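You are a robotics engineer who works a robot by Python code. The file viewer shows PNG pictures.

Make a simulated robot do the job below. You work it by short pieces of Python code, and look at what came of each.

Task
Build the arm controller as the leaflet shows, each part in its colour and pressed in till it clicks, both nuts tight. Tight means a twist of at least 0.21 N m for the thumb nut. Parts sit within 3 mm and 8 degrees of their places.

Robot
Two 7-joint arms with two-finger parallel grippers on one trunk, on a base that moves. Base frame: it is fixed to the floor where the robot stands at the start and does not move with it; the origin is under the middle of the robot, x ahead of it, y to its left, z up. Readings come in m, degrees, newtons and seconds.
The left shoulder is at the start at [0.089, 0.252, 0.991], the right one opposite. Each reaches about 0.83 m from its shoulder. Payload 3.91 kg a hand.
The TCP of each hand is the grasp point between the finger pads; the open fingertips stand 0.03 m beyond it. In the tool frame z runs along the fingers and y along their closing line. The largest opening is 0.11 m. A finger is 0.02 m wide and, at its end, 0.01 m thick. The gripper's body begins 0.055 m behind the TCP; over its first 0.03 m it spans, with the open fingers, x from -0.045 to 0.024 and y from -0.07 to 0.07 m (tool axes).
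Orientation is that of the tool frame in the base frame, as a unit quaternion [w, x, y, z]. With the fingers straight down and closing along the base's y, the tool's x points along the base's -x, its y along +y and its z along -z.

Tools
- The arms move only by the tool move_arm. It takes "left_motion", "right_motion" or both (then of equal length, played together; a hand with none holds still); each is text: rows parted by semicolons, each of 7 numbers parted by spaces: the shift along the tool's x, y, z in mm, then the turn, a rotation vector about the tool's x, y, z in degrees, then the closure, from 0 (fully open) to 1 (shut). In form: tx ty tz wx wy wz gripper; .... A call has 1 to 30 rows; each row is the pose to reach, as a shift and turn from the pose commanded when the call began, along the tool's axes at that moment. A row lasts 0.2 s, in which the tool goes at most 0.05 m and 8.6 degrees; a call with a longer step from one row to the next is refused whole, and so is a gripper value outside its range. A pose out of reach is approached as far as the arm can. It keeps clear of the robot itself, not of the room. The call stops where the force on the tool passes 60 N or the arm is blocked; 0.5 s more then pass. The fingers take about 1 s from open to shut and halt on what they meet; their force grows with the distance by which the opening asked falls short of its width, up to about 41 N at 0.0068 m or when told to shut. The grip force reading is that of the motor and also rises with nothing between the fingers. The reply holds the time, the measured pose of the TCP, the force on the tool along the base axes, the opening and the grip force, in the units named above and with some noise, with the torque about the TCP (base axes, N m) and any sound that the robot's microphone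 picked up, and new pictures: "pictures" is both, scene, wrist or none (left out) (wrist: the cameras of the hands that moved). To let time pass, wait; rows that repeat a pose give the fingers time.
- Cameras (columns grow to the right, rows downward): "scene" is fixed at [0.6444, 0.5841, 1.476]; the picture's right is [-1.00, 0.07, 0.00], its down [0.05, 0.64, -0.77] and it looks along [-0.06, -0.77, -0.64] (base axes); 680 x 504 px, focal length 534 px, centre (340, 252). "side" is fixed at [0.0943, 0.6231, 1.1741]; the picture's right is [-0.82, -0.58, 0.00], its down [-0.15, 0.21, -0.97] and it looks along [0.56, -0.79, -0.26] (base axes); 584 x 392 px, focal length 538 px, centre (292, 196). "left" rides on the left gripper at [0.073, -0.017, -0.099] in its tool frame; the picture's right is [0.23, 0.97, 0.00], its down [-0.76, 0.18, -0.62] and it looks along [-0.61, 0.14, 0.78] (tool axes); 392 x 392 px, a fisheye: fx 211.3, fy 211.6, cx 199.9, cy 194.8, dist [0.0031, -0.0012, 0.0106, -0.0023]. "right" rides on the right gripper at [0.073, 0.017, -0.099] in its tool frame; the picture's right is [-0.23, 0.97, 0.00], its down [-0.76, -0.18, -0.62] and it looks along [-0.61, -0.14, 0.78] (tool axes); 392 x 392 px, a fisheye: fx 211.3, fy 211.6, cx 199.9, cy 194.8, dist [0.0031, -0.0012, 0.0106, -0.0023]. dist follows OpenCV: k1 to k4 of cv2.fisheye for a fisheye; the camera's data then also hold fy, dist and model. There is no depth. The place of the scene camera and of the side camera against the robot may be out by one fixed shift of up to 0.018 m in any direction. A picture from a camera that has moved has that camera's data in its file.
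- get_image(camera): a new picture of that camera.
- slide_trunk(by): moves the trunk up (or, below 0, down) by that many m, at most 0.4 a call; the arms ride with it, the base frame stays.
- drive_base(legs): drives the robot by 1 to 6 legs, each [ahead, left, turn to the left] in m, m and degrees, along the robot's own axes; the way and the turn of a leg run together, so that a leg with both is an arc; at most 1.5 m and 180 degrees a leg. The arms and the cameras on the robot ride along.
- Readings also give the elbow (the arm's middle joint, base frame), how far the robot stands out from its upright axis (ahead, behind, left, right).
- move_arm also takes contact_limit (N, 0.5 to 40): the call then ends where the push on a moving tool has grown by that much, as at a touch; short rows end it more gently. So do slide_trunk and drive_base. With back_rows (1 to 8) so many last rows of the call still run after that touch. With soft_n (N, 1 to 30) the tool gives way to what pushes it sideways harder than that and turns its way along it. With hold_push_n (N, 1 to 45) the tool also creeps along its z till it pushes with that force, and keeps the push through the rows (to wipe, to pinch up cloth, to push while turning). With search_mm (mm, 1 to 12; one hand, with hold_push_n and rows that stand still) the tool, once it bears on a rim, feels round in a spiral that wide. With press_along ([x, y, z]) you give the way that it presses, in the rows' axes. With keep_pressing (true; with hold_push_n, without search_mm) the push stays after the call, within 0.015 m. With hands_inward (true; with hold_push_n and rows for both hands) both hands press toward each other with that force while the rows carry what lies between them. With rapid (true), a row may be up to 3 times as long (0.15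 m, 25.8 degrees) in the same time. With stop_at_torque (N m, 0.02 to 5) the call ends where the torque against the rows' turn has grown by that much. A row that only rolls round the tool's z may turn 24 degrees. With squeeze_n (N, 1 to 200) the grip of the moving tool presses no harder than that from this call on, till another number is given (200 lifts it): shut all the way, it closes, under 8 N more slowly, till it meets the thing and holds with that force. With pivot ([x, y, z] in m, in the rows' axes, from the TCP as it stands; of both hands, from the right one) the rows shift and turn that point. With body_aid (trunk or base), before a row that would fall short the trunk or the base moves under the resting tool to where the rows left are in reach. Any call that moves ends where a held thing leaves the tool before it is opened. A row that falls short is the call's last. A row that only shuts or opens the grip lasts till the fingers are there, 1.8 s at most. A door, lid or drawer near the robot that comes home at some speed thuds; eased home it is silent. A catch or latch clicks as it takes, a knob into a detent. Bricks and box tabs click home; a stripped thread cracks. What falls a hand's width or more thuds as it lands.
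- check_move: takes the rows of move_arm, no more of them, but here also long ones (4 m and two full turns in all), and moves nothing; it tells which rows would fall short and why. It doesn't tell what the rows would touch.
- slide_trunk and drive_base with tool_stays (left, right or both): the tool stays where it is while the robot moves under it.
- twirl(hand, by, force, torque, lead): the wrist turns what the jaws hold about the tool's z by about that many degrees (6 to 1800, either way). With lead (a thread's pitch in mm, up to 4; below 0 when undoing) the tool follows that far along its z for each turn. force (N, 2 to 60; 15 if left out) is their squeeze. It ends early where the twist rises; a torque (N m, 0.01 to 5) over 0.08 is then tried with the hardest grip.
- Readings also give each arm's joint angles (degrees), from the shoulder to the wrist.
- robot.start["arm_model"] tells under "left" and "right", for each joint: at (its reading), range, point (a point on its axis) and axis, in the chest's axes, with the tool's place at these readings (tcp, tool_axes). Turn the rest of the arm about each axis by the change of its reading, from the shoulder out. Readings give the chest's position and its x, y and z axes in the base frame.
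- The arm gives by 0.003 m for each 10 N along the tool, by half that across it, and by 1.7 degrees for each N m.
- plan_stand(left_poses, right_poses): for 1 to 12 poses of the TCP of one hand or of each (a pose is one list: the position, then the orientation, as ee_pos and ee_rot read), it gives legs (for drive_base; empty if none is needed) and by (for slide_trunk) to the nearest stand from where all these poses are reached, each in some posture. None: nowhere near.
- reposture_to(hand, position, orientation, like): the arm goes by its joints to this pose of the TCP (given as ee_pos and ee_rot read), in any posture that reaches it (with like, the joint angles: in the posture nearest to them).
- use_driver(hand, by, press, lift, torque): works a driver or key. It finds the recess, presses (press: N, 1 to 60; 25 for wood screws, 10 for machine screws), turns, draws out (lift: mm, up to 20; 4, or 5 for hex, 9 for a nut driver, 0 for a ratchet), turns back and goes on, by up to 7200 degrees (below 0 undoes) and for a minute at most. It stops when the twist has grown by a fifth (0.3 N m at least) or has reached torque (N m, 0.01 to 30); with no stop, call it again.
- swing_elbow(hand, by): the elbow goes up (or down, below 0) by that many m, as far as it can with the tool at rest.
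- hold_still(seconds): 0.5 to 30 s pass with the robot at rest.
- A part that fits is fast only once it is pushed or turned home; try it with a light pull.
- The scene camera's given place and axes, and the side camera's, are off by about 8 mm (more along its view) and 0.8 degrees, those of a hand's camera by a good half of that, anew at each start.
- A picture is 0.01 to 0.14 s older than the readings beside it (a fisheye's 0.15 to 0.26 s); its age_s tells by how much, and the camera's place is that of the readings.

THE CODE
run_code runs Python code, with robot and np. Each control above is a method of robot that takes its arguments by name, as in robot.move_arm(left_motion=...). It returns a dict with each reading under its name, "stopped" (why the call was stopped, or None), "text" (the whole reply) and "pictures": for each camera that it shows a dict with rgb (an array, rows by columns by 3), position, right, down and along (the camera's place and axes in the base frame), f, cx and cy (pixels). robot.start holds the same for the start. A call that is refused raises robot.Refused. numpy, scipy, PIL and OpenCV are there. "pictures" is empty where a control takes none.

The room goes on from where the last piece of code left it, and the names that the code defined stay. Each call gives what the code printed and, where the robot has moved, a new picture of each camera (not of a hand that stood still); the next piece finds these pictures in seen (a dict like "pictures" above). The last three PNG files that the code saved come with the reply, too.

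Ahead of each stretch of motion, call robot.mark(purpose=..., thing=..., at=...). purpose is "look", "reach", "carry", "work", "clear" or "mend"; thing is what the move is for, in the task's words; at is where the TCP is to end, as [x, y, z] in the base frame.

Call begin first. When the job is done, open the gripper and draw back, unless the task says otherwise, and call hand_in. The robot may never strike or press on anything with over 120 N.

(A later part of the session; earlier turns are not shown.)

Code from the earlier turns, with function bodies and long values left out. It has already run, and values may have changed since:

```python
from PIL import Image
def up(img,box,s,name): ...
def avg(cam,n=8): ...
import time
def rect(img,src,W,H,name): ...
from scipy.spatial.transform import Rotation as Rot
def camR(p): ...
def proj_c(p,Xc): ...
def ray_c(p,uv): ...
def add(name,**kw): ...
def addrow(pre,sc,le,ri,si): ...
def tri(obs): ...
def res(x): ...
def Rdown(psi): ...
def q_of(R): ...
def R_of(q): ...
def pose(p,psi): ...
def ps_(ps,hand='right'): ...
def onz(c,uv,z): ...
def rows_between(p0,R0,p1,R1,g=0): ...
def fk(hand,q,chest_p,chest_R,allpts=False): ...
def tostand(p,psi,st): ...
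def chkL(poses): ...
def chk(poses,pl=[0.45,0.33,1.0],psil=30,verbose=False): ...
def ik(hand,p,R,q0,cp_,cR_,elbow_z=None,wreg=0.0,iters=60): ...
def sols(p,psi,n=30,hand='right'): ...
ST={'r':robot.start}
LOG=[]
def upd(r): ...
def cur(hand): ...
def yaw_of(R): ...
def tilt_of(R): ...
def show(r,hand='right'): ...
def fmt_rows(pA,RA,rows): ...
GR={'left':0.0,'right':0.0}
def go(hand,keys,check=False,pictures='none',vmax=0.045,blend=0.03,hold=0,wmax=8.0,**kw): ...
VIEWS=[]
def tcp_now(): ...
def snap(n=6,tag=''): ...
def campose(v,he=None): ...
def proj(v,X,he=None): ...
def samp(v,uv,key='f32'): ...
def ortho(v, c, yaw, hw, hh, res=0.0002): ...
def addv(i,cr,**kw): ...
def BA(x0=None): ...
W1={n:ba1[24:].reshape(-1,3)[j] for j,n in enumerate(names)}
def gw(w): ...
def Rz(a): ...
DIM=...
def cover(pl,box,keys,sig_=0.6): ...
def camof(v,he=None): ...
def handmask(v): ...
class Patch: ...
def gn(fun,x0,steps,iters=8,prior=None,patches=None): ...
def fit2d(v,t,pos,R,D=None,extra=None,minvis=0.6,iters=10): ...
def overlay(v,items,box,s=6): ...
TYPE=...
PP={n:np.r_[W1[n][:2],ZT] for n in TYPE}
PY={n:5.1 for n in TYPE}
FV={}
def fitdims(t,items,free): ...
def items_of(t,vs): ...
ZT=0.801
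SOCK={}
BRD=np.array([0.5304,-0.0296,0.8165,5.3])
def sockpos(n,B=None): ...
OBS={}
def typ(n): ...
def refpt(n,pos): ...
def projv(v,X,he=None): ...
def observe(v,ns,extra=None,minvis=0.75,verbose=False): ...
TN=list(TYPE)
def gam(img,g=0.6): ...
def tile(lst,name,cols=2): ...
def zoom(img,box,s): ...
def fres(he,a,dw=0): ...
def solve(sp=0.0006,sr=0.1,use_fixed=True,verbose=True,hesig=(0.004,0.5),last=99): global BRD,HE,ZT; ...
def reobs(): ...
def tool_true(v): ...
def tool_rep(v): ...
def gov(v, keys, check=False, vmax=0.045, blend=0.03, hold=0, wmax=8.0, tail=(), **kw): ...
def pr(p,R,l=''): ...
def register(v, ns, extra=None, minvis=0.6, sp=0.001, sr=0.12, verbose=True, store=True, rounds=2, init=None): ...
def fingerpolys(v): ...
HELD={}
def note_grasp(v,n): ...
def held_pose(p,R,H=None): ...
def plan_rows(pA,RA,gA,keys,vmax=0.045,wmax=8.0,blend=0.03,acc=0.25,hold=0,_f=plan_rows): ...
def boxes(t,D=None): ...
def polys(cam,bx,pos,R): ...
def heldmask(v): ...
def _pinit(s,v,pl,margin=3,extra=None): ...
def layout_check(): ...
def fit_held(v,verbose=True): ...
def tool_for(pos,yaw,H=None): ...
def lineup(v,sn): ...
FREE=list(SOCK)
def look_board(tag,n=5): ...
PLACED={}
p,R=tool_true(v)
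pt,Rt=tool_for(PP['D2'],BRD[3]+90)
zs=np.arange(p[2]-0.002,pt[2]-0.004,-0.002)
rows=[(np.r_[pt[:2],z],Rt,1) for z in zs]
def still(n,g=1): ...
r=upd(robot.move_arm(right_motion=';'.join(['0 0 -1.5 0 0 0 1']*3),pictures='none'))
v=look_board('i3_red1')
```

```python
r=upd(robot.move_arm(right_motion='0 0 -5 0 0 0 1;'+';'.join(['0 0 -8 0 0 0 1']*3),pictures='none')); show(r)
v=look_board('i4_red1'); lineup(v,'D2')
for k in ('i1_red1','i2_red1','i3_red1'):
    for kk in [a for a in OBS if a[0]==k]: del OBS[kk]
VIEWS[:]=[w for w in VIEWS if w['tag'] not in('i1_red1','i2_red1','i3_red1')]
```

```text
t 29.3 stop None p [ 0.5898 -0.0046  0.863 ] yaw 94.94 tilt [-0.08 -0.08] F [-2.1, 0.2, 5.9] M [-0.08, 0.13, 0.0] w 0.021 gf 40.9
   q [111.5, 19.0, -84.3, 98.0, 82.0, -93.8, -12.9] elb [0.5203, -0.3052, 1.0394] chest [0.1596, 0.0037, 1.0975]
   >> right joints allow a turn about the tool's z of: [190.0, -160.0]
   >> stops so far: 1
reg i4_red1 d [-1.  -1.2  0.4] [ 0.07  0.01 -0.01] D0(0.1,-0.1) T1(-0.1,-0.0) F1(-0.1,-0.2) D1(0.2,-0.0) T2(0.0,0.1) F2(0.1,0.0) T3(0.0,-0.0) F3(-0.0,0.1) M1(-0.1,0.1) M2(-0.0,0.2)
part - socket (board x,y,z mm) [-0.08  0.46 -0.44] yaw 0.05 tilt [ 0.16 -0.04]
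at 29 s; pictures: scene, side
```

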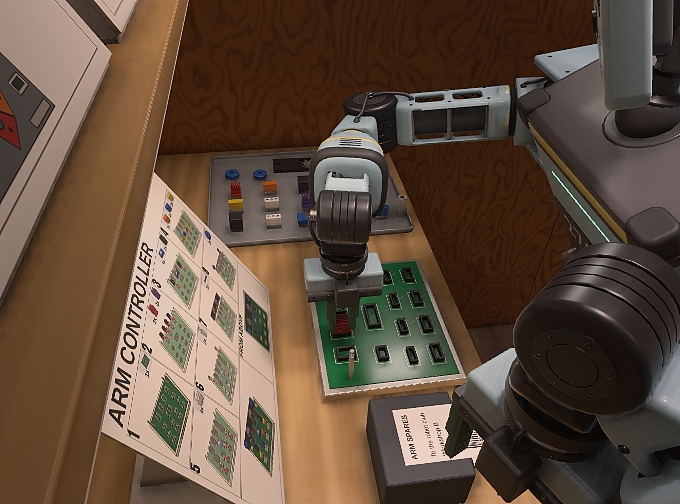

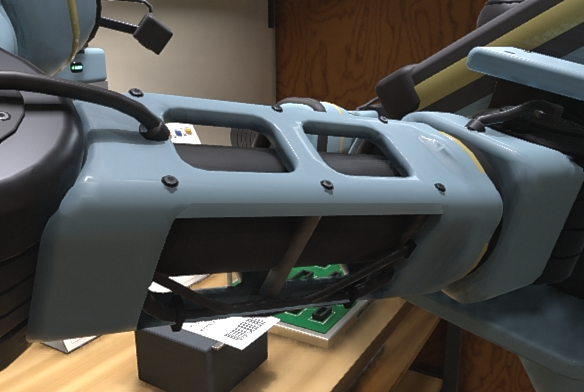

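```python
r=upd(robot.move_arm(right_motion=';'.join(['0 0 -5 0 0 0 1']*3),pictures='none')); show(r)
v=look_board('i5_red1'); d,_=lineup(v,'D2')
STUD={'S0':(66,-115),'S1':(66,115)}
def studpos(k): return BRD[:3]+Rz(BRD[3])@np.array([STUD[k][0],STUD[k][1],0])/1000
dW=PP['red1'][:2]*0+np.mean([PP[n][:2]-W1[n][:2] for n in TN],0); print('shift',dW)
OTHER={k:np.r_[W1[k][:2]+dW,ZT] for k in('sp1','sp2','nut1','nut2')}
ONTRAY=[n for n in TN if n!='red1']
def obstacles(skip=()):
    o=[(k,*studpos(k)[:2],0.004,BRD[2]+0.062) for k in STUD]
    o+=[(k,*OTHER[k][:2],0.01,ZT+0.045) for k in('sp1','sp2') if k in OTHER]
    o+=[(n,*PP[n][:2],0.018,ZT+DIM[TYPE[n]]['H']/1000+0.002) for n in ONTRAY]
    o+=[(n,*PP[n][:2],0.018,BRD[2]+DIM[t]['H']/1000+0.002) for n,t in PLACED.items()]
    return [a for a in o if a[0] not in skip]
def arch(p0,R0_,g0,p1,R1,g1,low,skip=(),up0=0.02,up1=0.008,rad=0.03,clear=0.012,hmin=0.03):
    p0=np.array(p0);p1=np.array(p1); A=p0+[0,0,up0]; B=p1+[0,0,up1]; ob=obstacles(skip)
    s=np.linspace(0,1,41)[:,None]
    for zc in np.arange(max(A[2],B[2])+hmin,1.1,0.005):
        C=(1-s)**3*A+3*s*(1-s)**2*np.r_[A[:2],zc]+3*s*s*(1-s)*np.r_[B[:2],zc]+s**3*B
        far=(np.linalg.norm(C[:,:2]-p0[:2],axis=1)>0.004)&(np.linalg.norm(C[:,:2]-p1[:2],axis=1)>0.004)
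        if all(not np.any(far&(np.hypot(C[:,0]-x,C[:,1]-y)<rr+rad)&(C[:,2]-low<zt+clear)) for _,x,y,rr,zt in ob): break
    rv=Rot.from_matrix(R1@R0_.T).as_rotvec(); L=np.r_[0,np.cumsum(np.linalg.norm(np.diff(C,axis=0),axis=1))]; f=np.clip((L/L[-1]-0.03)/0.92,0,1)
    keys=[(c,Rot.from_rotvec(rv*a).as_matrix()@R0_,g0+(g1-g0)*a) for c,a in zip(C,f)]+[(p1,R1,g1)]
    return keys,C[:,2].max()
def leave_and_go(v,p1,R1,g1,gopen,unload=0.0,skip=(),check=False,up0=0.022,extra_keys=()):
    # rows are relative to the commanded pose, which lies 'unload' below the tool
    p,R=tool_true(v); pc=p-[0,0,unload]
    keys,zmax=arch(p,R,gopen,p1,R1,g1,0.03,skip=skip,up0=up0)
    rows=([(p+[0,0,0.0005],R,1)] if abs(unload)>0.003 else [])+[(p+[0,0,0.0005],R,gopen)]*2+plan_rows(p,R,gopen,keys,blend=0,hold=2)
    txt=fmt_rows(pc,R,rows); c=robot.check_move(right_motion=txt)['text']; print(len(rows),'rows, top %.3f'%zmax,c)
    if check or 'every' not in c: return None
    r=upd(robot.move_arm(right_motion=txt,pictures='none')); GR['right']=g1; LOG.append(r); return r
def placed(n,sn):
    PLACED[sn]=TYPE[n]; FREE.remove(sn); HELD.clear()
GZ={'drv':0.0455,'ctrl':0.0405,'relay':0.043,'fuse':0.042,'term':0.0415}
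GW={'drv':0.040,'ctrl':0.042,'relay':0.042,'fuse':0.028,'term':0.030}
def hover_of(n): return PP[n]+[0,0,DIM[TYPE[n]]['H']/1000+0.03+0.009]
def look_tray(tag,n=5):
    v=snap(n,tag); register(v,ONTRAY,sp=0.0015,sr=0.12); return v
if r['right_wrist_force'][2]<-1.5 and d[2]<0.3:
    placed('red1','D2'); n='pur1'
    robot.mark(purpose='reach',thing='purple driver',at=[float(a) for a in PP[n]+[0,0,GZ['drv']]])
    r=leave_and_go(v,hover_of(n),Rdown(5.15),gw(GW['drv']),gw(0.036),unload=-0.002,skip=('D2',)); show(r)
    v=look_tray('pre_pur1'); pr(*tool_true(v),'true'); pr(*tool_rep(v),'rep'); print(hover_of(n))
```

```text
t 30.0 stop None p [ 0.5897 -0.0046  0.8631] yaw 94.94 tilt [ 0. -0.] F [-0.4, 0.5, -5.2] M [-0.01, 0.03, -0.05] w 0.021 gf 40.4
   q [111.5, 19.1, -84.3, 98.3, 81.9, -93.9, -12.6] elb [0.5214, -0.3079, 1.0391] chest [0.1609, 0.0032, 1.0972]
   >> right joints allow a turn about the tool's z of: [190.0, -160.0]
   >> stops so far: 1
reg i5_red1 d [-0.9 -1.2  0.5] [ 0.06  0.02 -0.01] D0(0.0,-0.0) T1(-0.1,-0.0) F1(-0.1,-0.3) D1(0.2,-0.1) T2(0.0,0.1) F2(0.1,0.0) T3(0.0,-0.0) F3(-0.0,0.0) M1(-0.1,0.1) M2(-0.0,0.1)
part - socket (board x,y,z mm) [-0.1   0.46 -0.31] yaw 0.03 tilt [ 0.09 -0.08]
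shift [-0.0026 -0.0049]
20 rows, top 0.926 every row is in reach
t 34.1 stop None p [ 0.6396 -0.3781  0.8742] yaw 5.16 tilt [ 0.01 -0.23] F [-1.2, -0.6, 0.3] M [0.0, 0.0, -0.02] w 0.0397 gf 0.1
   q [106.8, 66.6, -76.2, 98.3, 84.6, -91.9, 29.8] elb [0.3715, -0.5316, 1.0569] chest [0.1608, 0.0032, 1.0982]
   >> right joints allow a turn about the tool's z of: [140.0, -200.0]
   >> stops so far: 1
reg pre_pur1 d [ 0.8  0.2 -0.4] [ 0.02 -0.01 -0.01] fuseY1(0.0,-0.2) term3(-0.1,0.1) term4(-0.0,0.5) rel2(-0.1,-0.2) ctrl(-0.0,0.2) pur1(0.2,-0.2)
true [ 0.6418 -0.378   0.8732] yaw 5.22 tilt [ 0.06 -0.21]
rep [ 0.6409 -0.3783  0.8736] yaw 5.23 tilt [ 0.05 -0.23]
[ 0.6412 -0.377   0.8714]
at 34 s; pictures: scene, right, side
```

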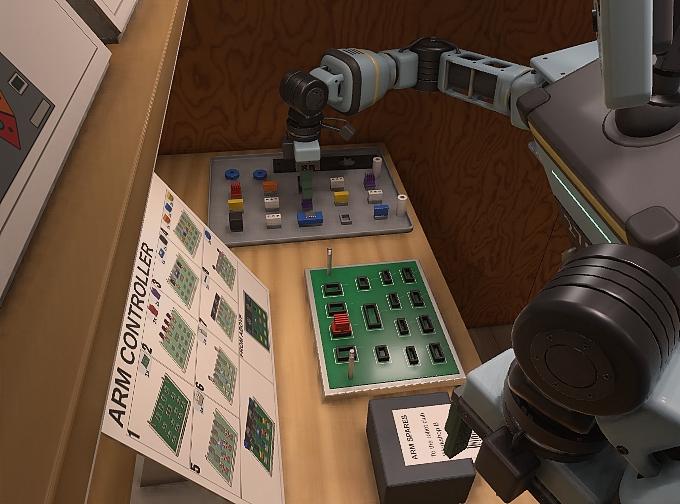

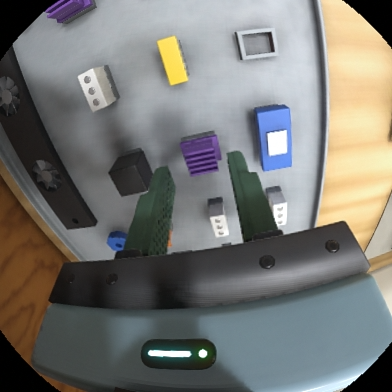

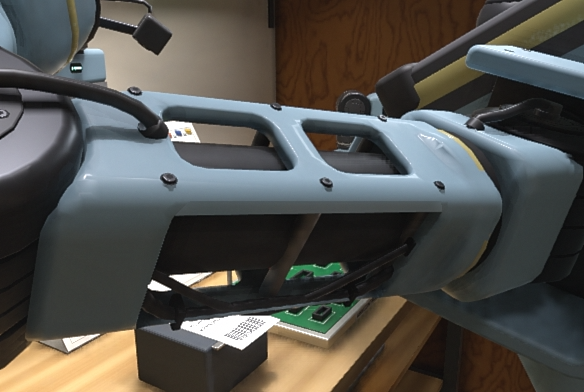

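```python
def backproj(v,uv,z):
    _,t,R=camof(v); d=R@ray_c(v,uv); return t+d*(z-t[2])/d[2]
LABEL={'red1':'red driver','red2':'red driver','pur1':'purple driver','pur2':'purple driver','ctrl':'blue controller module','rel1':'black relay','rel2':'black relay','fuseB':'blue fuse','fuseO':'orange fuse','fuseY1':'yellow fuse','fuseY2':'yellow fuse'}
LABEL.update({'term%d'%i:'white terminal block' for i in(1,2,3,4)})
WEXP={'drv':0.0211,'ctrl':0.0245,'relay':0.0243,'fuse':0.010,'term':0.0135}
def fl(p): return [float(round(a,4)) for a in p]
def grasp(v,n):
    t=TYPE[n]
    if (v['tag'],n) in OBS:
        q=backproj(v,OBS[(v['tag'],n)],refpt(n,PP[n])[2]); print('part shift',((q[:2]-PP[n][:2])*1000).round(2)); PP[n][:2]=q[:2]
    tgt=PP[n]+[0,0,GZ[t]]; p,R=tool_true(v)
    robot.mark(purpose='reach',thing=LABEL[n],at=fl(tgt))
    mid=np.r_[tgt[:2],p[2]-0.008]
    r=gov(v,[(mid,Rdown(5.15),GR['right']),(tgt,Rdown(5.15),GR['right'])],vmax=0.022,blend=0.004,hold=1,tail=(1,)); show(r)
    ONTRAY.remove(n); w=snap(5,'g_'+n)
    p0_,R0_=tool_true(w); HELD.clear(); HELD.update(n=n,t=t,o=np.array([0,0,GZ[t]]),pitch=0)
    register(w,ONTRAY,extra=heldmask(w),sp=0.0015,sr=0.12)
    note_grasp(w,n); x,_=fit_held(w); HELD['x_g']=x
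    return w,abs(r['right_width']-WEXP[t])<0.002 and r['stopped'] is None
def carry(v,sn,dz=0.015,psi=90):
    n=HELD['n']; p,R=tool_true(v); pt,Rt=tool_for(PP[sn]+[0,0,dz],BRD[3]+psi)
    keys,zmax=arch(p,R,1,pt,Rt,1,HELD['o'][2],up0=0.02,up1=0.008)
    c=gov(v,keys,check=True,blend=0,hold=2); print(c,'top %.3f'%zmax)
    if 'every' not in c[1]: return None
    robot.mark(purpose='carry',thing=LABEL[n],at=fl(pt-[0,0,dz]))
    r=gov(v,keys,blend=0,hold=2); show(r)
    w=look_board('h_'+n); x,pl=fit_held(w); HELD['x_h']=x; lineup(w,sn)
    w2=dict(w); w2['rgb']=gam(w['f32'],0.55)
    Image.fromarray(overlay(w2,[pl,polys(camof(w),boxes(typ(sn)),PP[sn],Rz(PY[sn]))],(145,110,255,220),6)).save('a.png')
    return w
v,ok=grasp(v,'pur1'); print(ok)
if ok: v=carry(v,'D3')
```

```text
part shift [ 0.15 -0.15]
t 35.8 stop None p [ 0.6407 -0.3762  0.8494] yaw 5.16 tilt [ 0.01 -0.23] F [0.3, -0.1, -0.6] M [0.04, -0.02, 0.0] w 0.0211 gf 40.4
   q [104.0, 66.2, -76.9, 97.9, 83.0, -88.9, 29.8] elb [0.3721, -0.5275, 1.0493] chest [0.1607, 0.0032, 1.0982]
   >> right joints allow a turn about the tool's z of: [140.0, -200.0]
   >> stops so far: 1
reg g_pur1 d [ 1.2  0.5 -1.3] [ 0.06 -0.06 -0.05] fuseY1(0.1,-0.2) term1(0.0,0.2) term4(0.1,0.4) rel2(-0.1,-0.3) ctrl(-0.1,-0.0)
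in hand [ 0.5  -0.35 45.72] pitch -0.05
held offset (tool x,y mm) [-0.48  0.34] rms 7.9
True
(18, 'every row is in reach') top 0.963
t 39.5 stop None p [0.5873 0.0436 0.8801] yaw 94.94 tilt [-0.16 -0.01] F [-1.7, -0.6, -0.4] M [0.0, 0.05, 0.01] w 0.021 gf 41.3
   q [113.4, 11.2, -83.8, 92.3, 83.0, -94.9, -10.6] elb [0.5271, -0.256, 1.0443] chest [0.1618, 0.0038, 1.0953]
   >> right joints allow a turn about the tool's z of: [190.0, -160.0]
   >> stops so far: 1
reg h_pur1 d [-0.7 -1.4 -0.1] [0.05 0.08 0.02] F1(-0.1,-0.3) D1(-0.1,0.1) T2(-0.1,-0.1) F2(0.0,0.1) T3(0.0,0.0) F3(0.1,0.2) M1(-0.2,0.1) M2(-0.1,0.4) D2(1.7,-1.2)
held offset (tool x,y mm) [-0.36  0.83] rms 7.3
part - socket (board x,y,z mm) [ 0.23  0.31 15.39] yaw -0.04 tilt [ 0.17 -0.2 ]
at 40 s; pictures: scene, right, side, a.png
```

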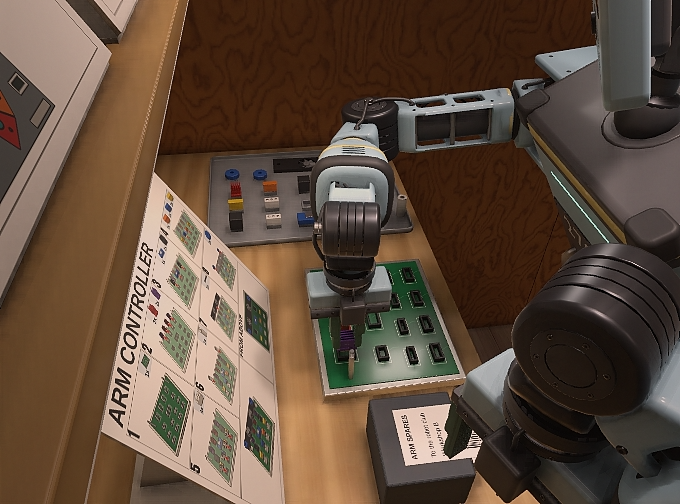

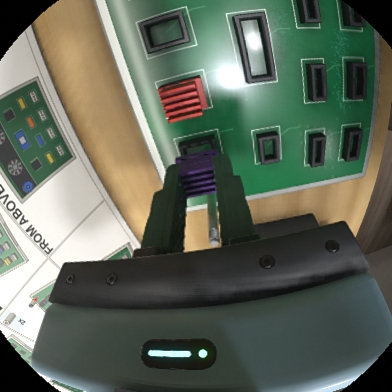

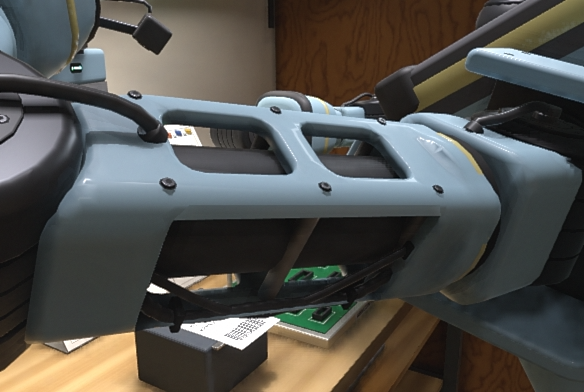

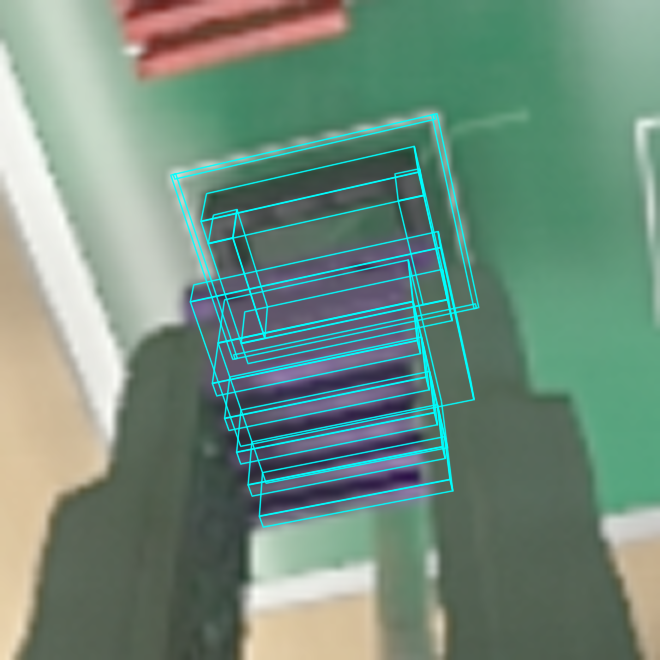

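```python
_boxes2=boxes
def boxes(t,D=None):
    if '+' in t:
        s_,p_=t.split('+'); dz=(D or {}).get('dz',0)
        b=[x for x in _boxes2(s_) if x[6]==11]; d=DIM[s_]
        b.append((0,0,d['ix']+2*d['w'],d['iy']+2*d['w'],0,d['h'],9))
        return b+[(-x[1],x[0],x[3],x[2],x[4]+dz+0.3,x[5]+dz,x[6]) for x in _boxes2(p_)[1:]]
    return _boxes2(t,D)
def typ(n): return TYPE[n] if n in TYPE else (SOCK[n][2]+'+'+PLACED[n] if n in PLACED else SOCK[n][2])
def look_board(tag,n=5,store=True):
    v=snap(n,tag); ex=heldmask(v) if HELD else None
    register(v,FREE+list(PLACED),extra=ex,sp=0.0015,sr=0.12,store=store)
    if not store: VIEWS.remove(v) if False else VIEWS.pop()
    return v
def insert(v,sn,push=25,nrows=5,xcorr=None,psi=90):
    n=HELD['n']
    if xcorr is None: xcorr=(HELD['x_g'][0]+HELD['x_h'][0])/2
    HELD['o'][0]+=xcorr/1000; HELD['x_g']=HELD['x_h']=np.zeros(2)
    p,R=tool_true(v); pt,Rt=tool_for(PP[sn],BRD[3]+psi)
    robot.mark(purpose='work',thing='press the %s into its socket'%LABEL[n],at=fl(pt))
    zs=[max(p[2]-pt[2]-0.002,0.012),0.011,0.008,0.005]
    rows=[(pt+[0,0,z],Rt,1) for z in zs]
    r=upd(robot.move_arm(right_motion=fmt_rows(p,R,rows),contact_limit=6,pictures='none')); show(r)
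    w=look_board('i_'+n,3,store=False); d,_=lineup(w,sn)
    if d[2]>7.0 or r['stopped']: return w,False
    r=upd(robot.move_arm(right_motion=still(nrows),hold_push_n=push,pictures='none')); show(r)
    w=look_board('p_'+n,3,store=False); d,_=lineup(w,sn)
    return w,('snap' in r['text'] or 'click' in r['text']) and d[2]<0.6
register(v,FREE+list(PLACED),extra=v['extra'],sp=0.0015)
v,ok=insert(v,'D3'); print(ok)
```

```text
reg h_pur1 d [-0.7 -1.2  0.2] [0.02 0.02 0.08] F1(-0.0,-0.3) D1(0.2,-0.0) T2(-0.1,-0.1) F2(0.0,0.0) T3(-0.0,0.0) F3(0.0,0.1) M1(-0.2,-0.0) M2(-0.1,0.2) D2(0.2,0.1)
t 40.6 stop None p [0.5867 0.0434 0.8699] yaw 94.94 tilt [-0.01  0.16] F [0.8, 1.3, 2.3] M [0.06, -0.02, 0.0] w 0.021 gf 41.2
   q [112.5, 11.4, -84.2, 92.5, 82.1, -94.2, -10.6] elb [0.5254, -0.2609, 1.0413] chest [0.1617, 0.004, 1.0953]
   >> right joints allow a turn about the tool's z of: [190.0, -160.0]
   >> stops so far: 1
reg i_pur1 d [-0.7 -1.2  1.3] [0.03 0.03 0.21] F1(-0.1,-0.4) D1(0.2,0.0) T2(0.0,-0.0) F2(-0.0,0.0) T3(-0.0,-0.0) F3(0.0,0.1) M1(-0.2,-0.1) M2(-0.0,0.2) D2(0.2,0.1)
part - socket (board x,y,z mm) [-0.42 -0.02  8.57] yaw -0.01 tilt [ 0.06 -0.23]
False
at 41 s; pictures: scene, right, side
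```

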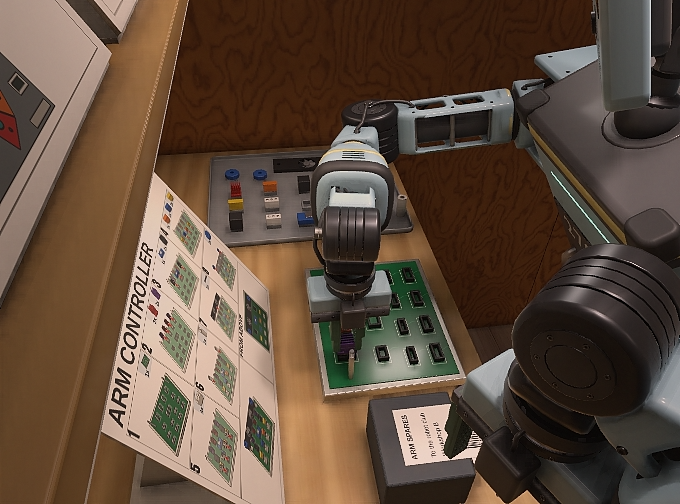

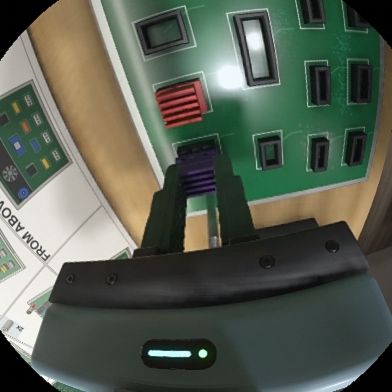

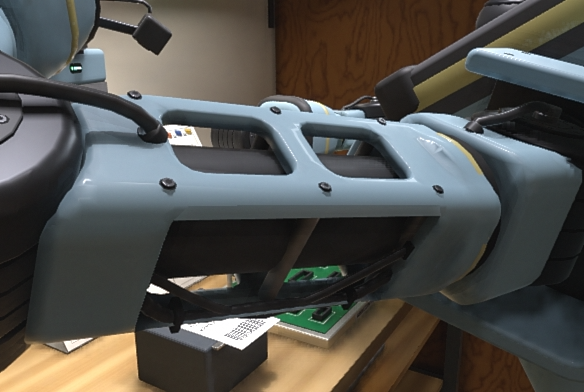

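```python
def press(sn,push=25,nrows=5):
    n=HELD['n']
    r=upd(robot.move_arm(right_motion=still(nrows),hold_push_n=push,pictures='none')); show(r)
    w=look_board('p_'+n,3,store=False); d,_=lineup(w,sn)
    return w,('snap' in r['text'] or 'click' in r['text']) and d[2]<0.8
def insert(v,sn,push=25,nrows=5,xcorr=None,psi=90):
    n=HELD['n']
    if xcorr is None: xcorr=(HELD['x_g'][0]+HELD['x_h'][0])/2
    HELD['o'][0]+=xcorr/1000; HELD['x_g']=HELD['x_h']=np.zeros(2)
    p,R=tool_true(v); pt,Rt=tool_for(PP[sn],BRD[3]+psi); z0=ST['r']['right_ee_pos'][2]
    robot.mark(purpose='work',thing='press the %s into its socket'%LABEL[n],at=fl(pt))
    zs=[max(p[2]-pt[2]-0.002,0.012),0.011,0.008,0.005]
    rows=[(pt+[0,0,z],Rt,1) for z in zs]
    r=upd(robot.move_arm(right_motion=fmt_rows(p,R,rows),contact_limit=6,pictures='none')); show(r)
    dz=(p[2]-pt[2]+r['right_ee_pos'][2]-z0)*1000; print('depth by the arm: %.1f'%dz)
    if dz>6.8 or r['stopped'] or r['right_wrist_force'][2]>4.5:
        w=look_board('i_'+n,3,store=False); lineup(w,sn); return w,False
    return press(sn,push,nrows)
v,ok=press('D3'); print(ok)
if ok:
    pt=hover_of('red2'); p,R=tool_true(v)
    leave_and_go(v,pt,Rdown(5.15),gw(0.04),gw(0.036),unload=0.012,skip=('D3',),check=True)
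    keys,_=arch(p,R,1,pt,Rdown(5.15),1,0.03,skip=('D3',)); keys.append((PP['red2']+[0,0,GZ['drv']],Rdown(5.15),1)); keys.append((PP['red2']+[0,0,GZ['drv']+0.03],Rdown(5.15),1))
    print(gov(v,keys,check=True,blend=0))
```

```text
t 41.8 stop None p [0.5858 0.0438 0.8633] yaw 94.94 tilt [0.07 0.25] F [-1.4, -2.5, 24.7] M [-0.09, 0.12, 0.0] w 0.021 gf 40.9
   q [111.7, 11.2, -84.5, 92.0, 81.3, -93.8, -11.0] elb [0.5252, -0.2592, 1.0392] chest [0.1602, 0.0033, 1.0967]
   >> right joints allow a turn about the tool's z of: [190.0, -160.0]
   >> heard: snap
   >> stops so far: 1
reg p_pur1 d [-1.6 -2.3 -1.3] [ 0.02 -0.01  0.05] D1(0.1,-0.1) T2(-0.1,-0.0) F2(0.0,-0.1) T3(-0.0,-0.1) F3(0.1,0.1) M1(-0.2,-0.1) M2(-0.1,0.3) D2(0.1,0.0)
part - socket (board x,y,z mm) [ 0.03  0.7  -0.44] yaw -0.04 tilt [-0.04 -0.27]
True
21 rows, top 0.915 every row is in reach
(18, 'every row is in reach')
at 42 s; pictures: scene, right, side
```

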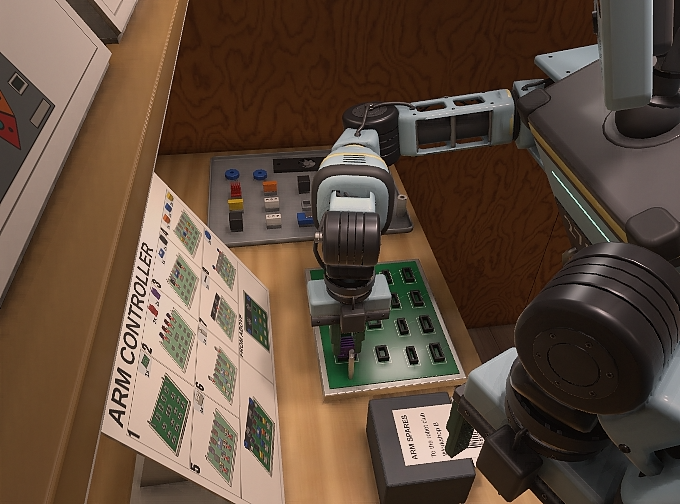

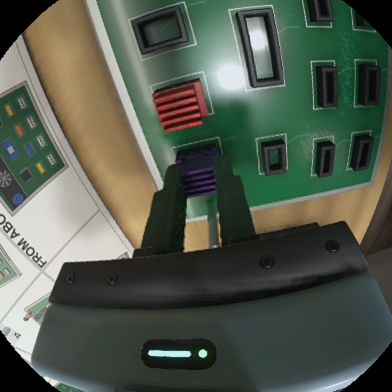

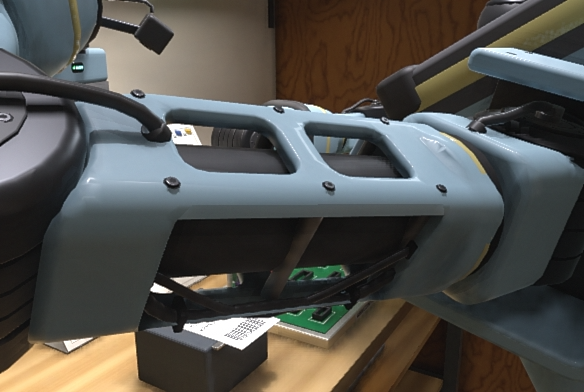

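```python
def tri2(obs): return tri([(camof(w)[1],camof(w)[2]@ray_c(w,uv)) for w,uv in obs])
LF={'br':tri2([(FV['scene'],(269,290)),(FV['side'],(252,252))]),'tr':tri2([(FV['scene'],(154,172)),(FV['side'],(186,111))]),'bl':backproj(FV['side'],(68,353),0.80)}
print(LF)
p,R=tool_true(v); keys,_=arch(p,R,1,hover_of('red2'),Rdown(5.15),1,0.03,skip=('D3',))
for k in keys[::4]: print(k[0].round(3),round(yaw_of(k[1])))
```

```text
{'br': array([ 0.7146, -0.1225,  0.8014]), 'tr': array([ 0.8598, -0.1048,  1.0652]), 'bl': array([0.6803, 0.2946, 0.8   ])}
[0.588 0.044 0.883] 95
[0.593 0.031 0.897] 94
[ 0.609 -0.005  0.907] 87
[ 0.633 -0.057  0.915] 76
[ 0.662 -0.121  0.919] 63
[ 0.693 -0.19   0.92 ] 49
[ 0.724 -0.259  0.919] 35
[ 0.752 -0.323  0.914] 22
[ 0.776 -0.375  0.905] 12
[ 0.792 -0.411  0.894] 5
[ 0.798 -0.424  0.879] 5
at 42 s; pictures: none, as the robot has not moved
```

```python
def next_part(v,sn,n,gopen):
    placed(HELD['n'],sn)
    robot.mark(purpose='reach',thing=LABEL[n],at=fl(PP[n]+[0,0,GZ[TYPE[n]]]))
    r=leave_and_go(v,hover_of(n),Rdown(5.15),gw(GW[TYPE[n]]),gw(gopen),unload=0.012,skip=(sn,))
    if r is None: return None
    show(r); w=look_tray('pre_'+n); pr(*tool_true(w),'true'); print('aim',hover_of(n)); return w
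v=next_part(v,'D3','red2',0.036)
Image.fromarray(overlay(v,[polys(camof(v),boxes(TYPE[n]),PP[n],Rz(PY[n])) for n in ONTRAY],(50,10,350,250),4)).save('a.png')
```

```text
21 rows, top 0.915 every row is in reach
t 46.4 stop None p [ 0.7957 -0.4266  0.8752] yaw 5.04 tilt [ 0.01 -0.11] F [-0.2, -0.6, -0.5] M [-0.02, 0.05, 0.01] w 0.0401 gf 0.1
   q [114.3, 37.9, -77.3, 36.8, 79.8, -91.3, -2.8] elb [0.4875, -0.4088, 1.0643] chest [0.1604, 0.0034, 1.0996]
   >> right joints allow a turn about the tool's z of: [170.0, -170.0]
   >> stops so far: 1
reg pre_red2 d [ 1.1 -0.2 -1.4] [-0.12 -0.06 -0.13] fuseY2(0.1,-0.2) fuseO(0.6,-0.2) term1(-0.2,-0.4) term3(0.1,-0.2) rel1(-0.8,0.6) red2(-0.2,0.7)
true [ 0.7966 -0.4274  0.875 ] yaw 4.97 tilt [ 0.1 -0.3]
aim [ 0.7975 -0.424   0.8714]
at 46 s; pictures: scene, right, side, a.png
```

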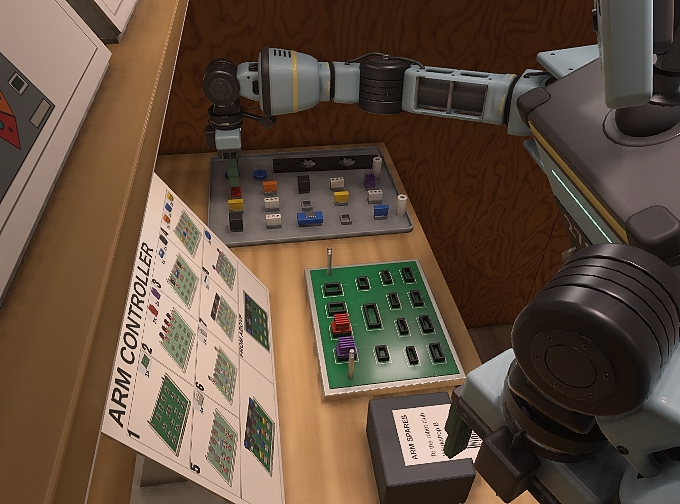

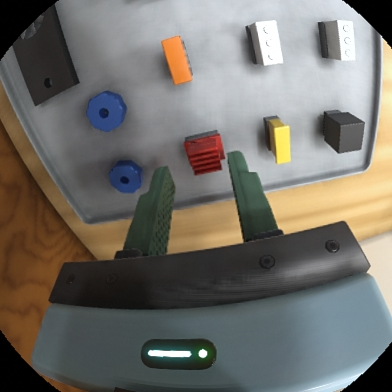

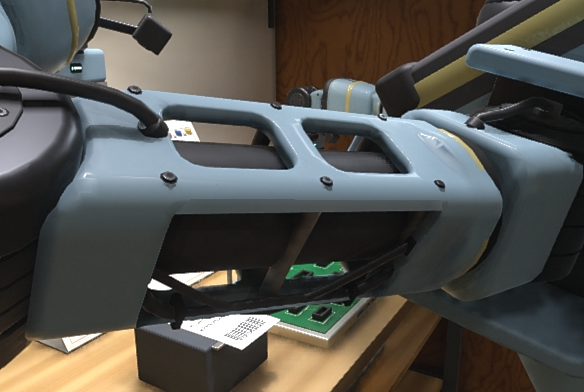

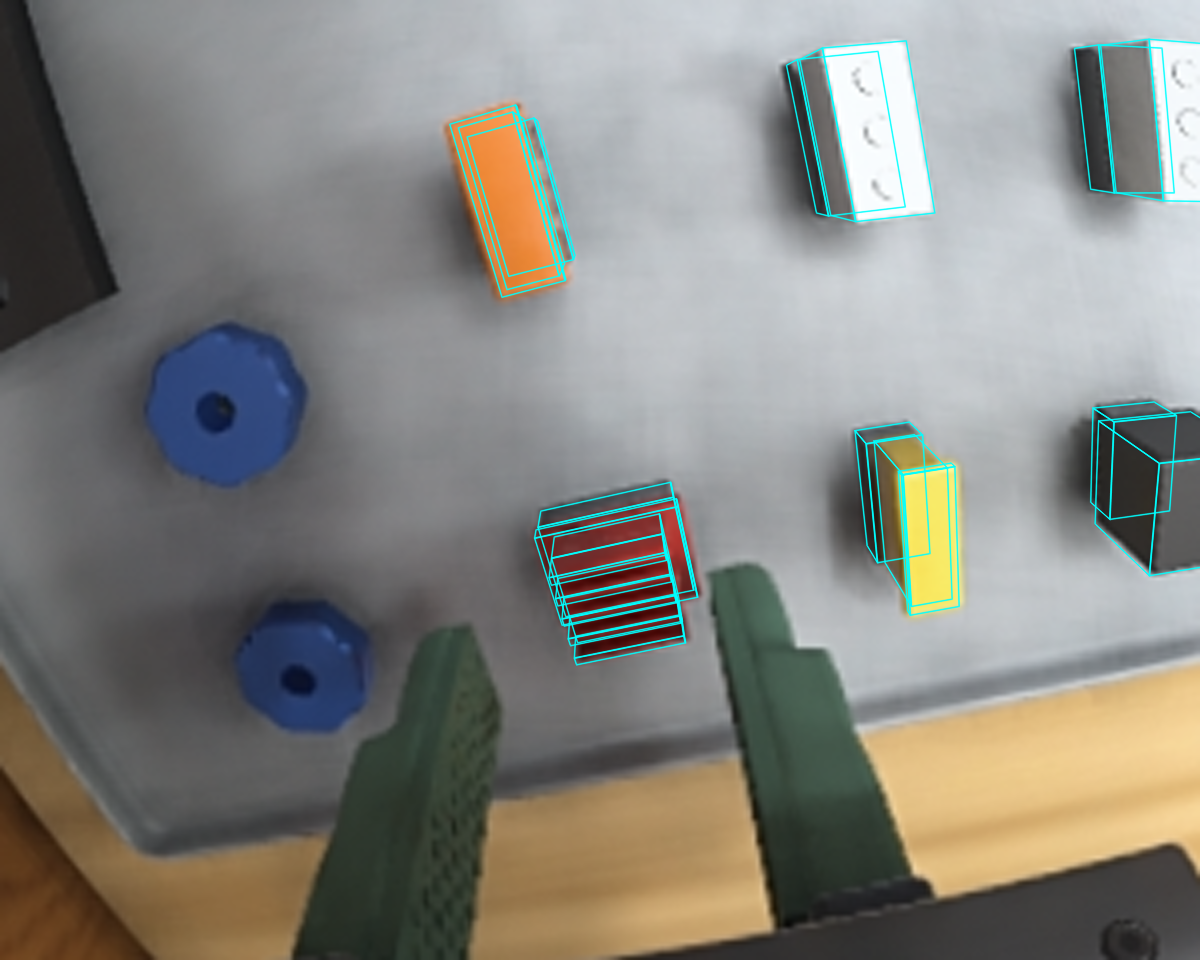

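```python
t0=time.time()
for kk in [a for a in OBS if a[0] in('i4_red1','i5_red1','pre_red1x')]: del OBS[kk]
solve(sp=0.001,sr=0.1,last=6); print(time.time()-t0)
print({n:((Rz(5.15).T@(PP[n]-PP['fuseB']))[:2]*1000).round(1).tolist() for n in TN})
v,ok=grasp(v,'red2'); print(ok)
if ok: v=carry(v,'D1')
```

```text
h1_red1    n=12 rms 0.09 [-0.2 -1.2 -0.8] [-0.02 -0.02 -0.  ] []
h2_red1    n=11 rms 0.11 [ 0.3 -0.8 -0.6] [ 0.   -0.02  0.04] []
pre_pur1   n=6 rms 0.09 [0.4 0.4 0.1] [ 0.02 -0.01  0.01] []
g_pur1     n=5 rms 0.09 [ 0.7  0.6 -0.7] [ 0.04 -0.04 -0.02] []
h_pur1     n=9 rms 0.13 [-0.6 -0.8  0.5] [-0.    0.02  0.05] []
pre_red2   n=6 rms 0.06 [ 0.6 -0.4 -1.1] [-0.04 -0.02 -0.02] []
HE [-1.17 -4.45  1.79] [ 0.258 -0.451  0.486] sd [0.26 0.24 0.43] [0.07 0.09 0.08]
BRD [ 0.5284 -0.0339  0.8186  5.0808] sd [0.48 0.41 0.56] ZT 0.8023 baseshift [ 0.0006  0.0014 -0.0004]
3.2385592460632324
{'fuseB': [0.0, 0.0], 'fuseY1': [75.3, -60.2], 'fuseY2': [300.5, -60.0], 'fuseO': [225.6, -120.4], 'term1': [225.3, 0.3], 'term2': [0.3, -59.9], 'term3': [225.4, -59.7], 'term4': [75.4, -120.1], 'rel1': [300.3, 0.4], 'rel2': [150.5, -120.0], 'ctrl': [150.0, 0.4], 'red1': [75.1, 0.1], 'red2': [300.9, -120.4], 'pur1': [150.3, -60.0], 'pur2': [0.4, -120.1]}
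part shift [-0.03  0.01]
t 48.0 stop None p [ 0.7963 -0.4218  0.8487] yaw 5.04 tilt [-0.11 -0.01] F [0.4, -0.3, 1.6] M [-0.04, 0.02, 0.01] w 0.0211 gf 41.1
   q [111.6, 36.8, -76.8, 35.4, 79.4, -88.8, -3.1] elb [0.4891, -0.4013, 1.0495] chest [0.1603, 0.0034, 1.0996]
   >> right joints allow a turn about the tool's z of: [170.0, -170.0]
   >> stops so far: 1
reg g_red2 d [ 1.2  0.1 -0.8] [-0.01 -0.05 -0.02] fuseY2(-0.1,0.0) fuseO(0.1,0.0) term1(-0.2,-0.1) term3(0.1,-0.0) rel1(0.1,0.1)
in hand [ 1.17 -1.04 44.66] pitch -0.08
held offset (tool x,y mm) [-0.09  0.32] rms 6.9
True
(18, 'every row is in reach') top 0.925
t 51.7 stop None p [ 0.5934 -0.0511  0.8776] yaw 94.94 tilt [-0.01  0.32] F [0.7, -0.1, 0.3] M [-0.05, -0.02, 0.01] w 0.021 gf 41.2
   q [110.9, 26.5, -81.5, 103.3, 82.7, -95.7, -15.3] elb [0.5108, -0.3444, 1.039] chest [0.1608, 0.0038, 1.0981]
   >> right joints allow a turn about the tool's z of: [190.0, -150.0]
   >> stops so far: 1
reg h_red2 d [-1.2 -2.2 -0.7] [-0.01 -0.01 -0.04] T0(-0.1,0.0) F0(-0.0,-0.2) D0(0.2,-0.0) T1(-0.0,0.1) F1(0.0,-0.0) T2(-0.0,0.1) F2(0.0,0.0) T3(-0.0,-0.1) F3(0.0,-0.0) M0(0.0,-0.2) M1(-0.1,0.2)
held offset (tool x,y mm) [0.71 0.93] rms 6.9
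part - socket (board x,y,z mm) [-0.48  1.48 14.56] yaw 0.07 tilt [ 0.12 -0.3 ]
at 52 s; pictures: scene, right, side, a.png
```

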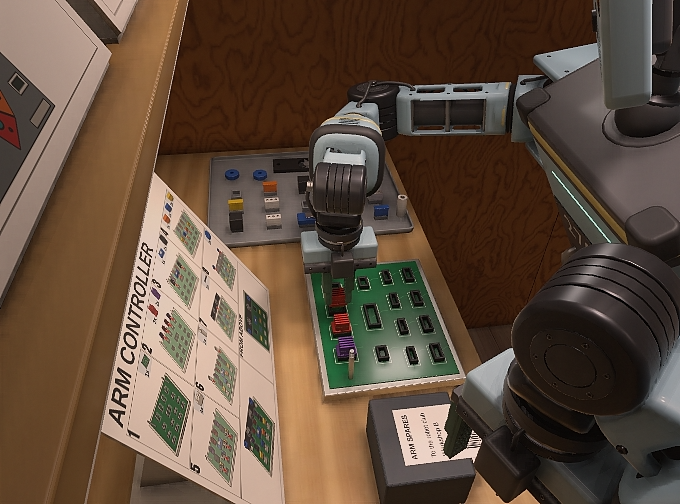

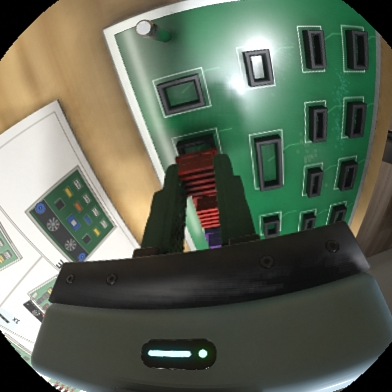

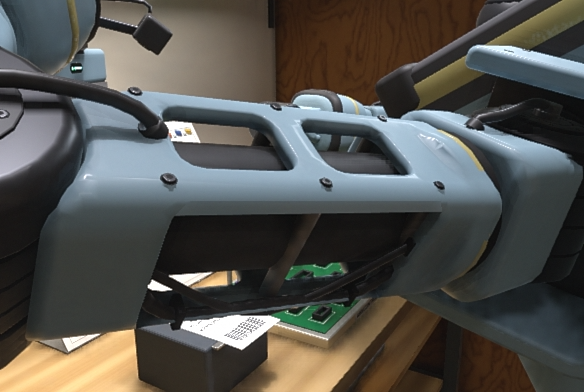

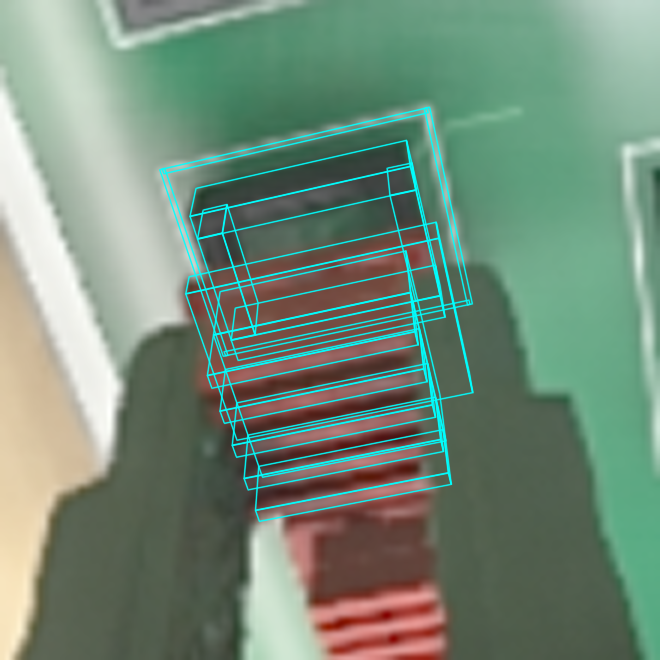

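```python
v,ok=insert(v,'D1',xcorr=0.1); print(ok)
if ok:
    v=next_part(v,'D1','pur2',0.036)
```

```text
t 52.9 stop None p [ 0.5946 -0.0514  0.8708] yaw 95.03 tilt [-0.07 -0.25] F [1.2, -0.4, 2.2] M [-0.02, 0.02, 0.02] w 0.021 gf 40.9
   q [110.4, 26.4, -82.0, 102.9, 81.9, -95.5, -15.6] elb [0.5089, -0.3457, 1.0369] chest [0.1606, 0.0037, 1.0981]
   >> right joints allow a turn about the tool's z of: [190.0, -150.0]
   >> stops so far: 1
depth by the arm: 7.8
reg i_red2 d [-1.  -0.6 -0.2] [ 0.03 -0.01 -0.02] T0(-0.1,0.0) F0(-0.0,-0.1) D0(0.2,0.0) T1(-0.1,0.0) F1(0.0,-0.0) T2(-0.0,0.0) F2(-0.0,-0.0) M0(-0.0,-0.2) M1(-0.1,0.2)
part - socket (board x,y,z mm) [0.44 0.06 8.31] yaw 0.03 tilt [0.12 0.2 ]
False
at 53 s; pictures: scene, right, side
```

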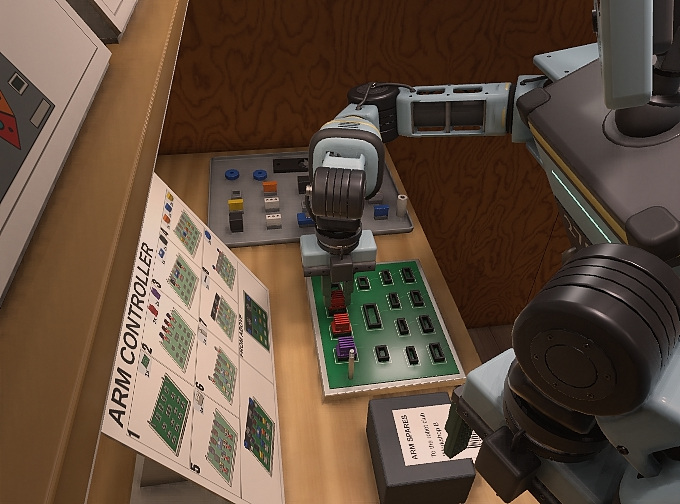

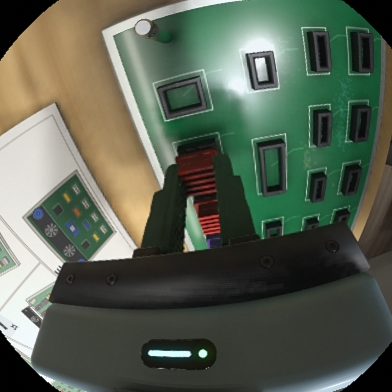

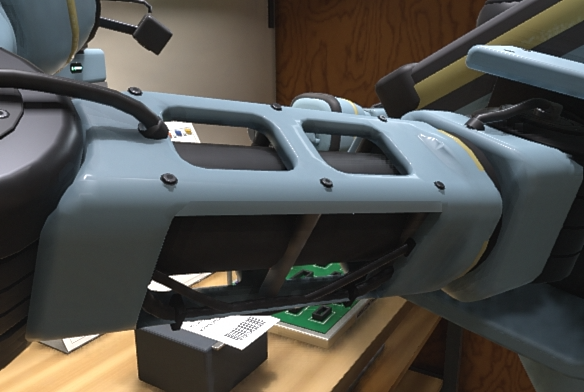

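```python
p,R=tool_true(v); dd=R.T@(Rz(BRD[3])@np.array([-0.4,0,0]))
txt=';'.join('%.2f %.2f %.1f 0 0 0 1'%(dd[0],dd[1],z) for z in(1.5,3,3))
r=upd(robot.move_arm(right_motion=txt,contact_limit=6,pictures='none')); show(r)
v=look_board('i_red2',3,store=False); lineup(v,'D1')
```

```text
t 53.7 stop None p [ 0.5945 -0.0508  0.8699] yaw 95.11 tilt [ 0.17 -0.15] F [1.3, -0.6, 6.1] M [-0.05, -0.06, -0.02] w 0.021 gf 40.8
   q [110.3, 26.4, -82.1, 103.1, 81.6, -95.4, -15.5] elb [0.5096, -0.3472, 1.0369] chest [0.1606, 0.0037, 1.0981]
   >> right joints allow a turn about the tool's z of: [190.0, -150.0]
   >> stops so far: 1
reg i_red2 d [-1.2 -1.  -0.3] [ 0.05 -0.   -0.04] T0(-0.2,0.0) F0(-0.0,-0.2) D0(0.2,-0.0) T1(-0.0,0.1) F1(0.0,0.0) T2(-0.0,0.0) F2(-0.0,0.0) M0(0.0,-0.2) M1(-0.0,0.2)
part - socket (board x,y,z mm) [0.42 0.09 6.59] yaw 0.03 tilt [-0.11  0.2 ]
at 54 s; pictures: scene, side
```

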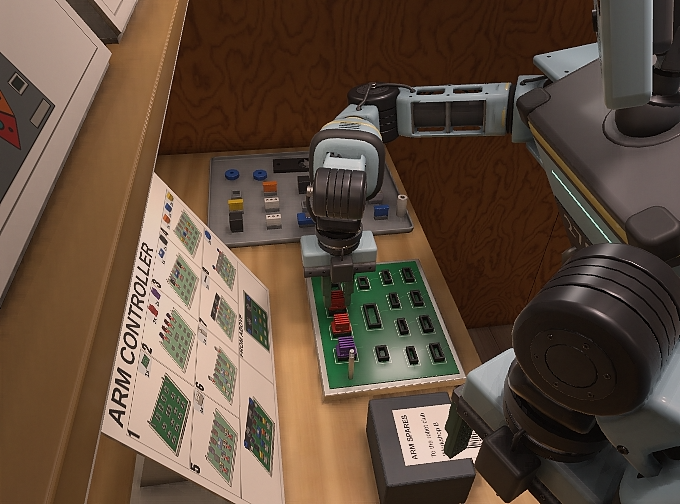

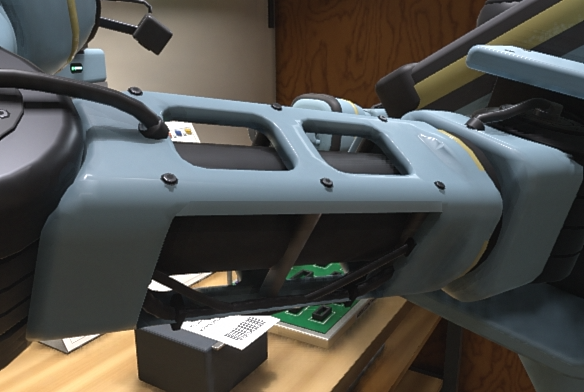

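```python
def insert(v,sn,push=25,nrows=5,xcorr=None,psi=90):
    n=HELD['n']
    if xcorr is None: xcorr=0.7*HELD['x_g'][0]+0.3*HELD['x_h'][0]
    HELD['o'][0]+=xcorr/1000; HELD['x_g']=HELD['x_h']=np.zeros(2)
    p,R=tool_true(v); pt,Rt=tool_for(PP[sn],BRD[3]+psi); z0=ST['r']['right_ee_pos'][2]
    robot.mark(purpose='work',thing='press the %s into its socket'%LABEL[n],at=fl(pt))
    zs=[max(p[2]-pt[2]-0.002,0.012),0.011,0.008,0.005,0.002]
    rows=[(pt+[0,0,z],Rt,1) for z in zs]
    r=upd(robot.move_arm(right_motion=fmt_rows(p,R,rows),contact_limit=12,pictures='none')); show(r)
    dz=(p[2]-pt[2]+r['right_ee_pos'][2]-z0)*1000; print('depth by the arm: %.1f'%dz)
    if r['stopped'] or r['right_wrist_force'][2]>9.5:
        w=look_board('i_'+n,3,store=False); d,_=lineup(w,sn)
        if d[2]>7: return w,False
    return press(sn,push,nrows)
v,ok=press('D1'); print(ok)
if ok:
    v=next_part(v,'D1','pur2',0.036)
```

```text
t 54.9 stop None p [ 0.5942 -0.0508  0.8646] yaw 95.11 tilt [ 0.49 -0.14] F [-3.1, -3.8, 24.7] M [-0.18, -0.01, 0.01] w 0.021 gf 40.7
   q [109.7, 26.4, -82.4, 102.9, 80.7, -94.9, -15.7] elb [0.5092, -0.344, 1.0299] chest [0.1601, 0.0036, 1.0985]
   >> right joints allow a turn about the tool's z of: [190.0, -150.0]
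   >> heard: snap
   >> stops so far: 1
reg p_red2 d [-2.3 -1.8  0.3] [ 0.03 -0.02  0.01] T0(-0.1,-0.1) F0(0.0,-0.2) D0(0.2,0.0) T1(-0.1,0.1) F1(0.0,-0.0) T2(-0.1,0.0) F2(-0.1,0.0) M0(0.1,-0.2) M1(0.0,0.2)
part - socket (board x,y,z mm) [0.42 0.12 0.65] yaw 0.03 tilt [-0.34  0.15]
True
21 rows, top 0.934 every row is in reach
t 59.4 stop None p [ 0.4941 -0.4513  0.8724] yaw 5.27 tilt [-0.56 -0.26] F [-0.4, 0.0, -0.5] M [-0.01, 0.01, 0.0] w 0.0391 gf 0.1
   q [100.2, 95.6, -75.1, 121.8, 88.7, -84.9, 25.4] elb [0.2194, -0.577, 1.0924] chest [0.1611, 0.0024, 1.097]
   >> right joints allow a turn about the tool's z of: [140.0, -190.0]
   >> stops so far: 1
reg pre_pur2 d [ 0.5 -0.9 -0.8] [ 0.06  0.04 -0.12] fuseB(0.2,0.1) term2(-0.2,0.2) term4(-0.1,-0.2) pur2(0.1,-0.2)
true [ 0.496  -0.4515  0.8736] yaw 5.16 tilt [-0.43 -0.26]
aim [ 0.4969 -0.4503  0.872 ]
at 59 s; pictures: scene, right, side
```

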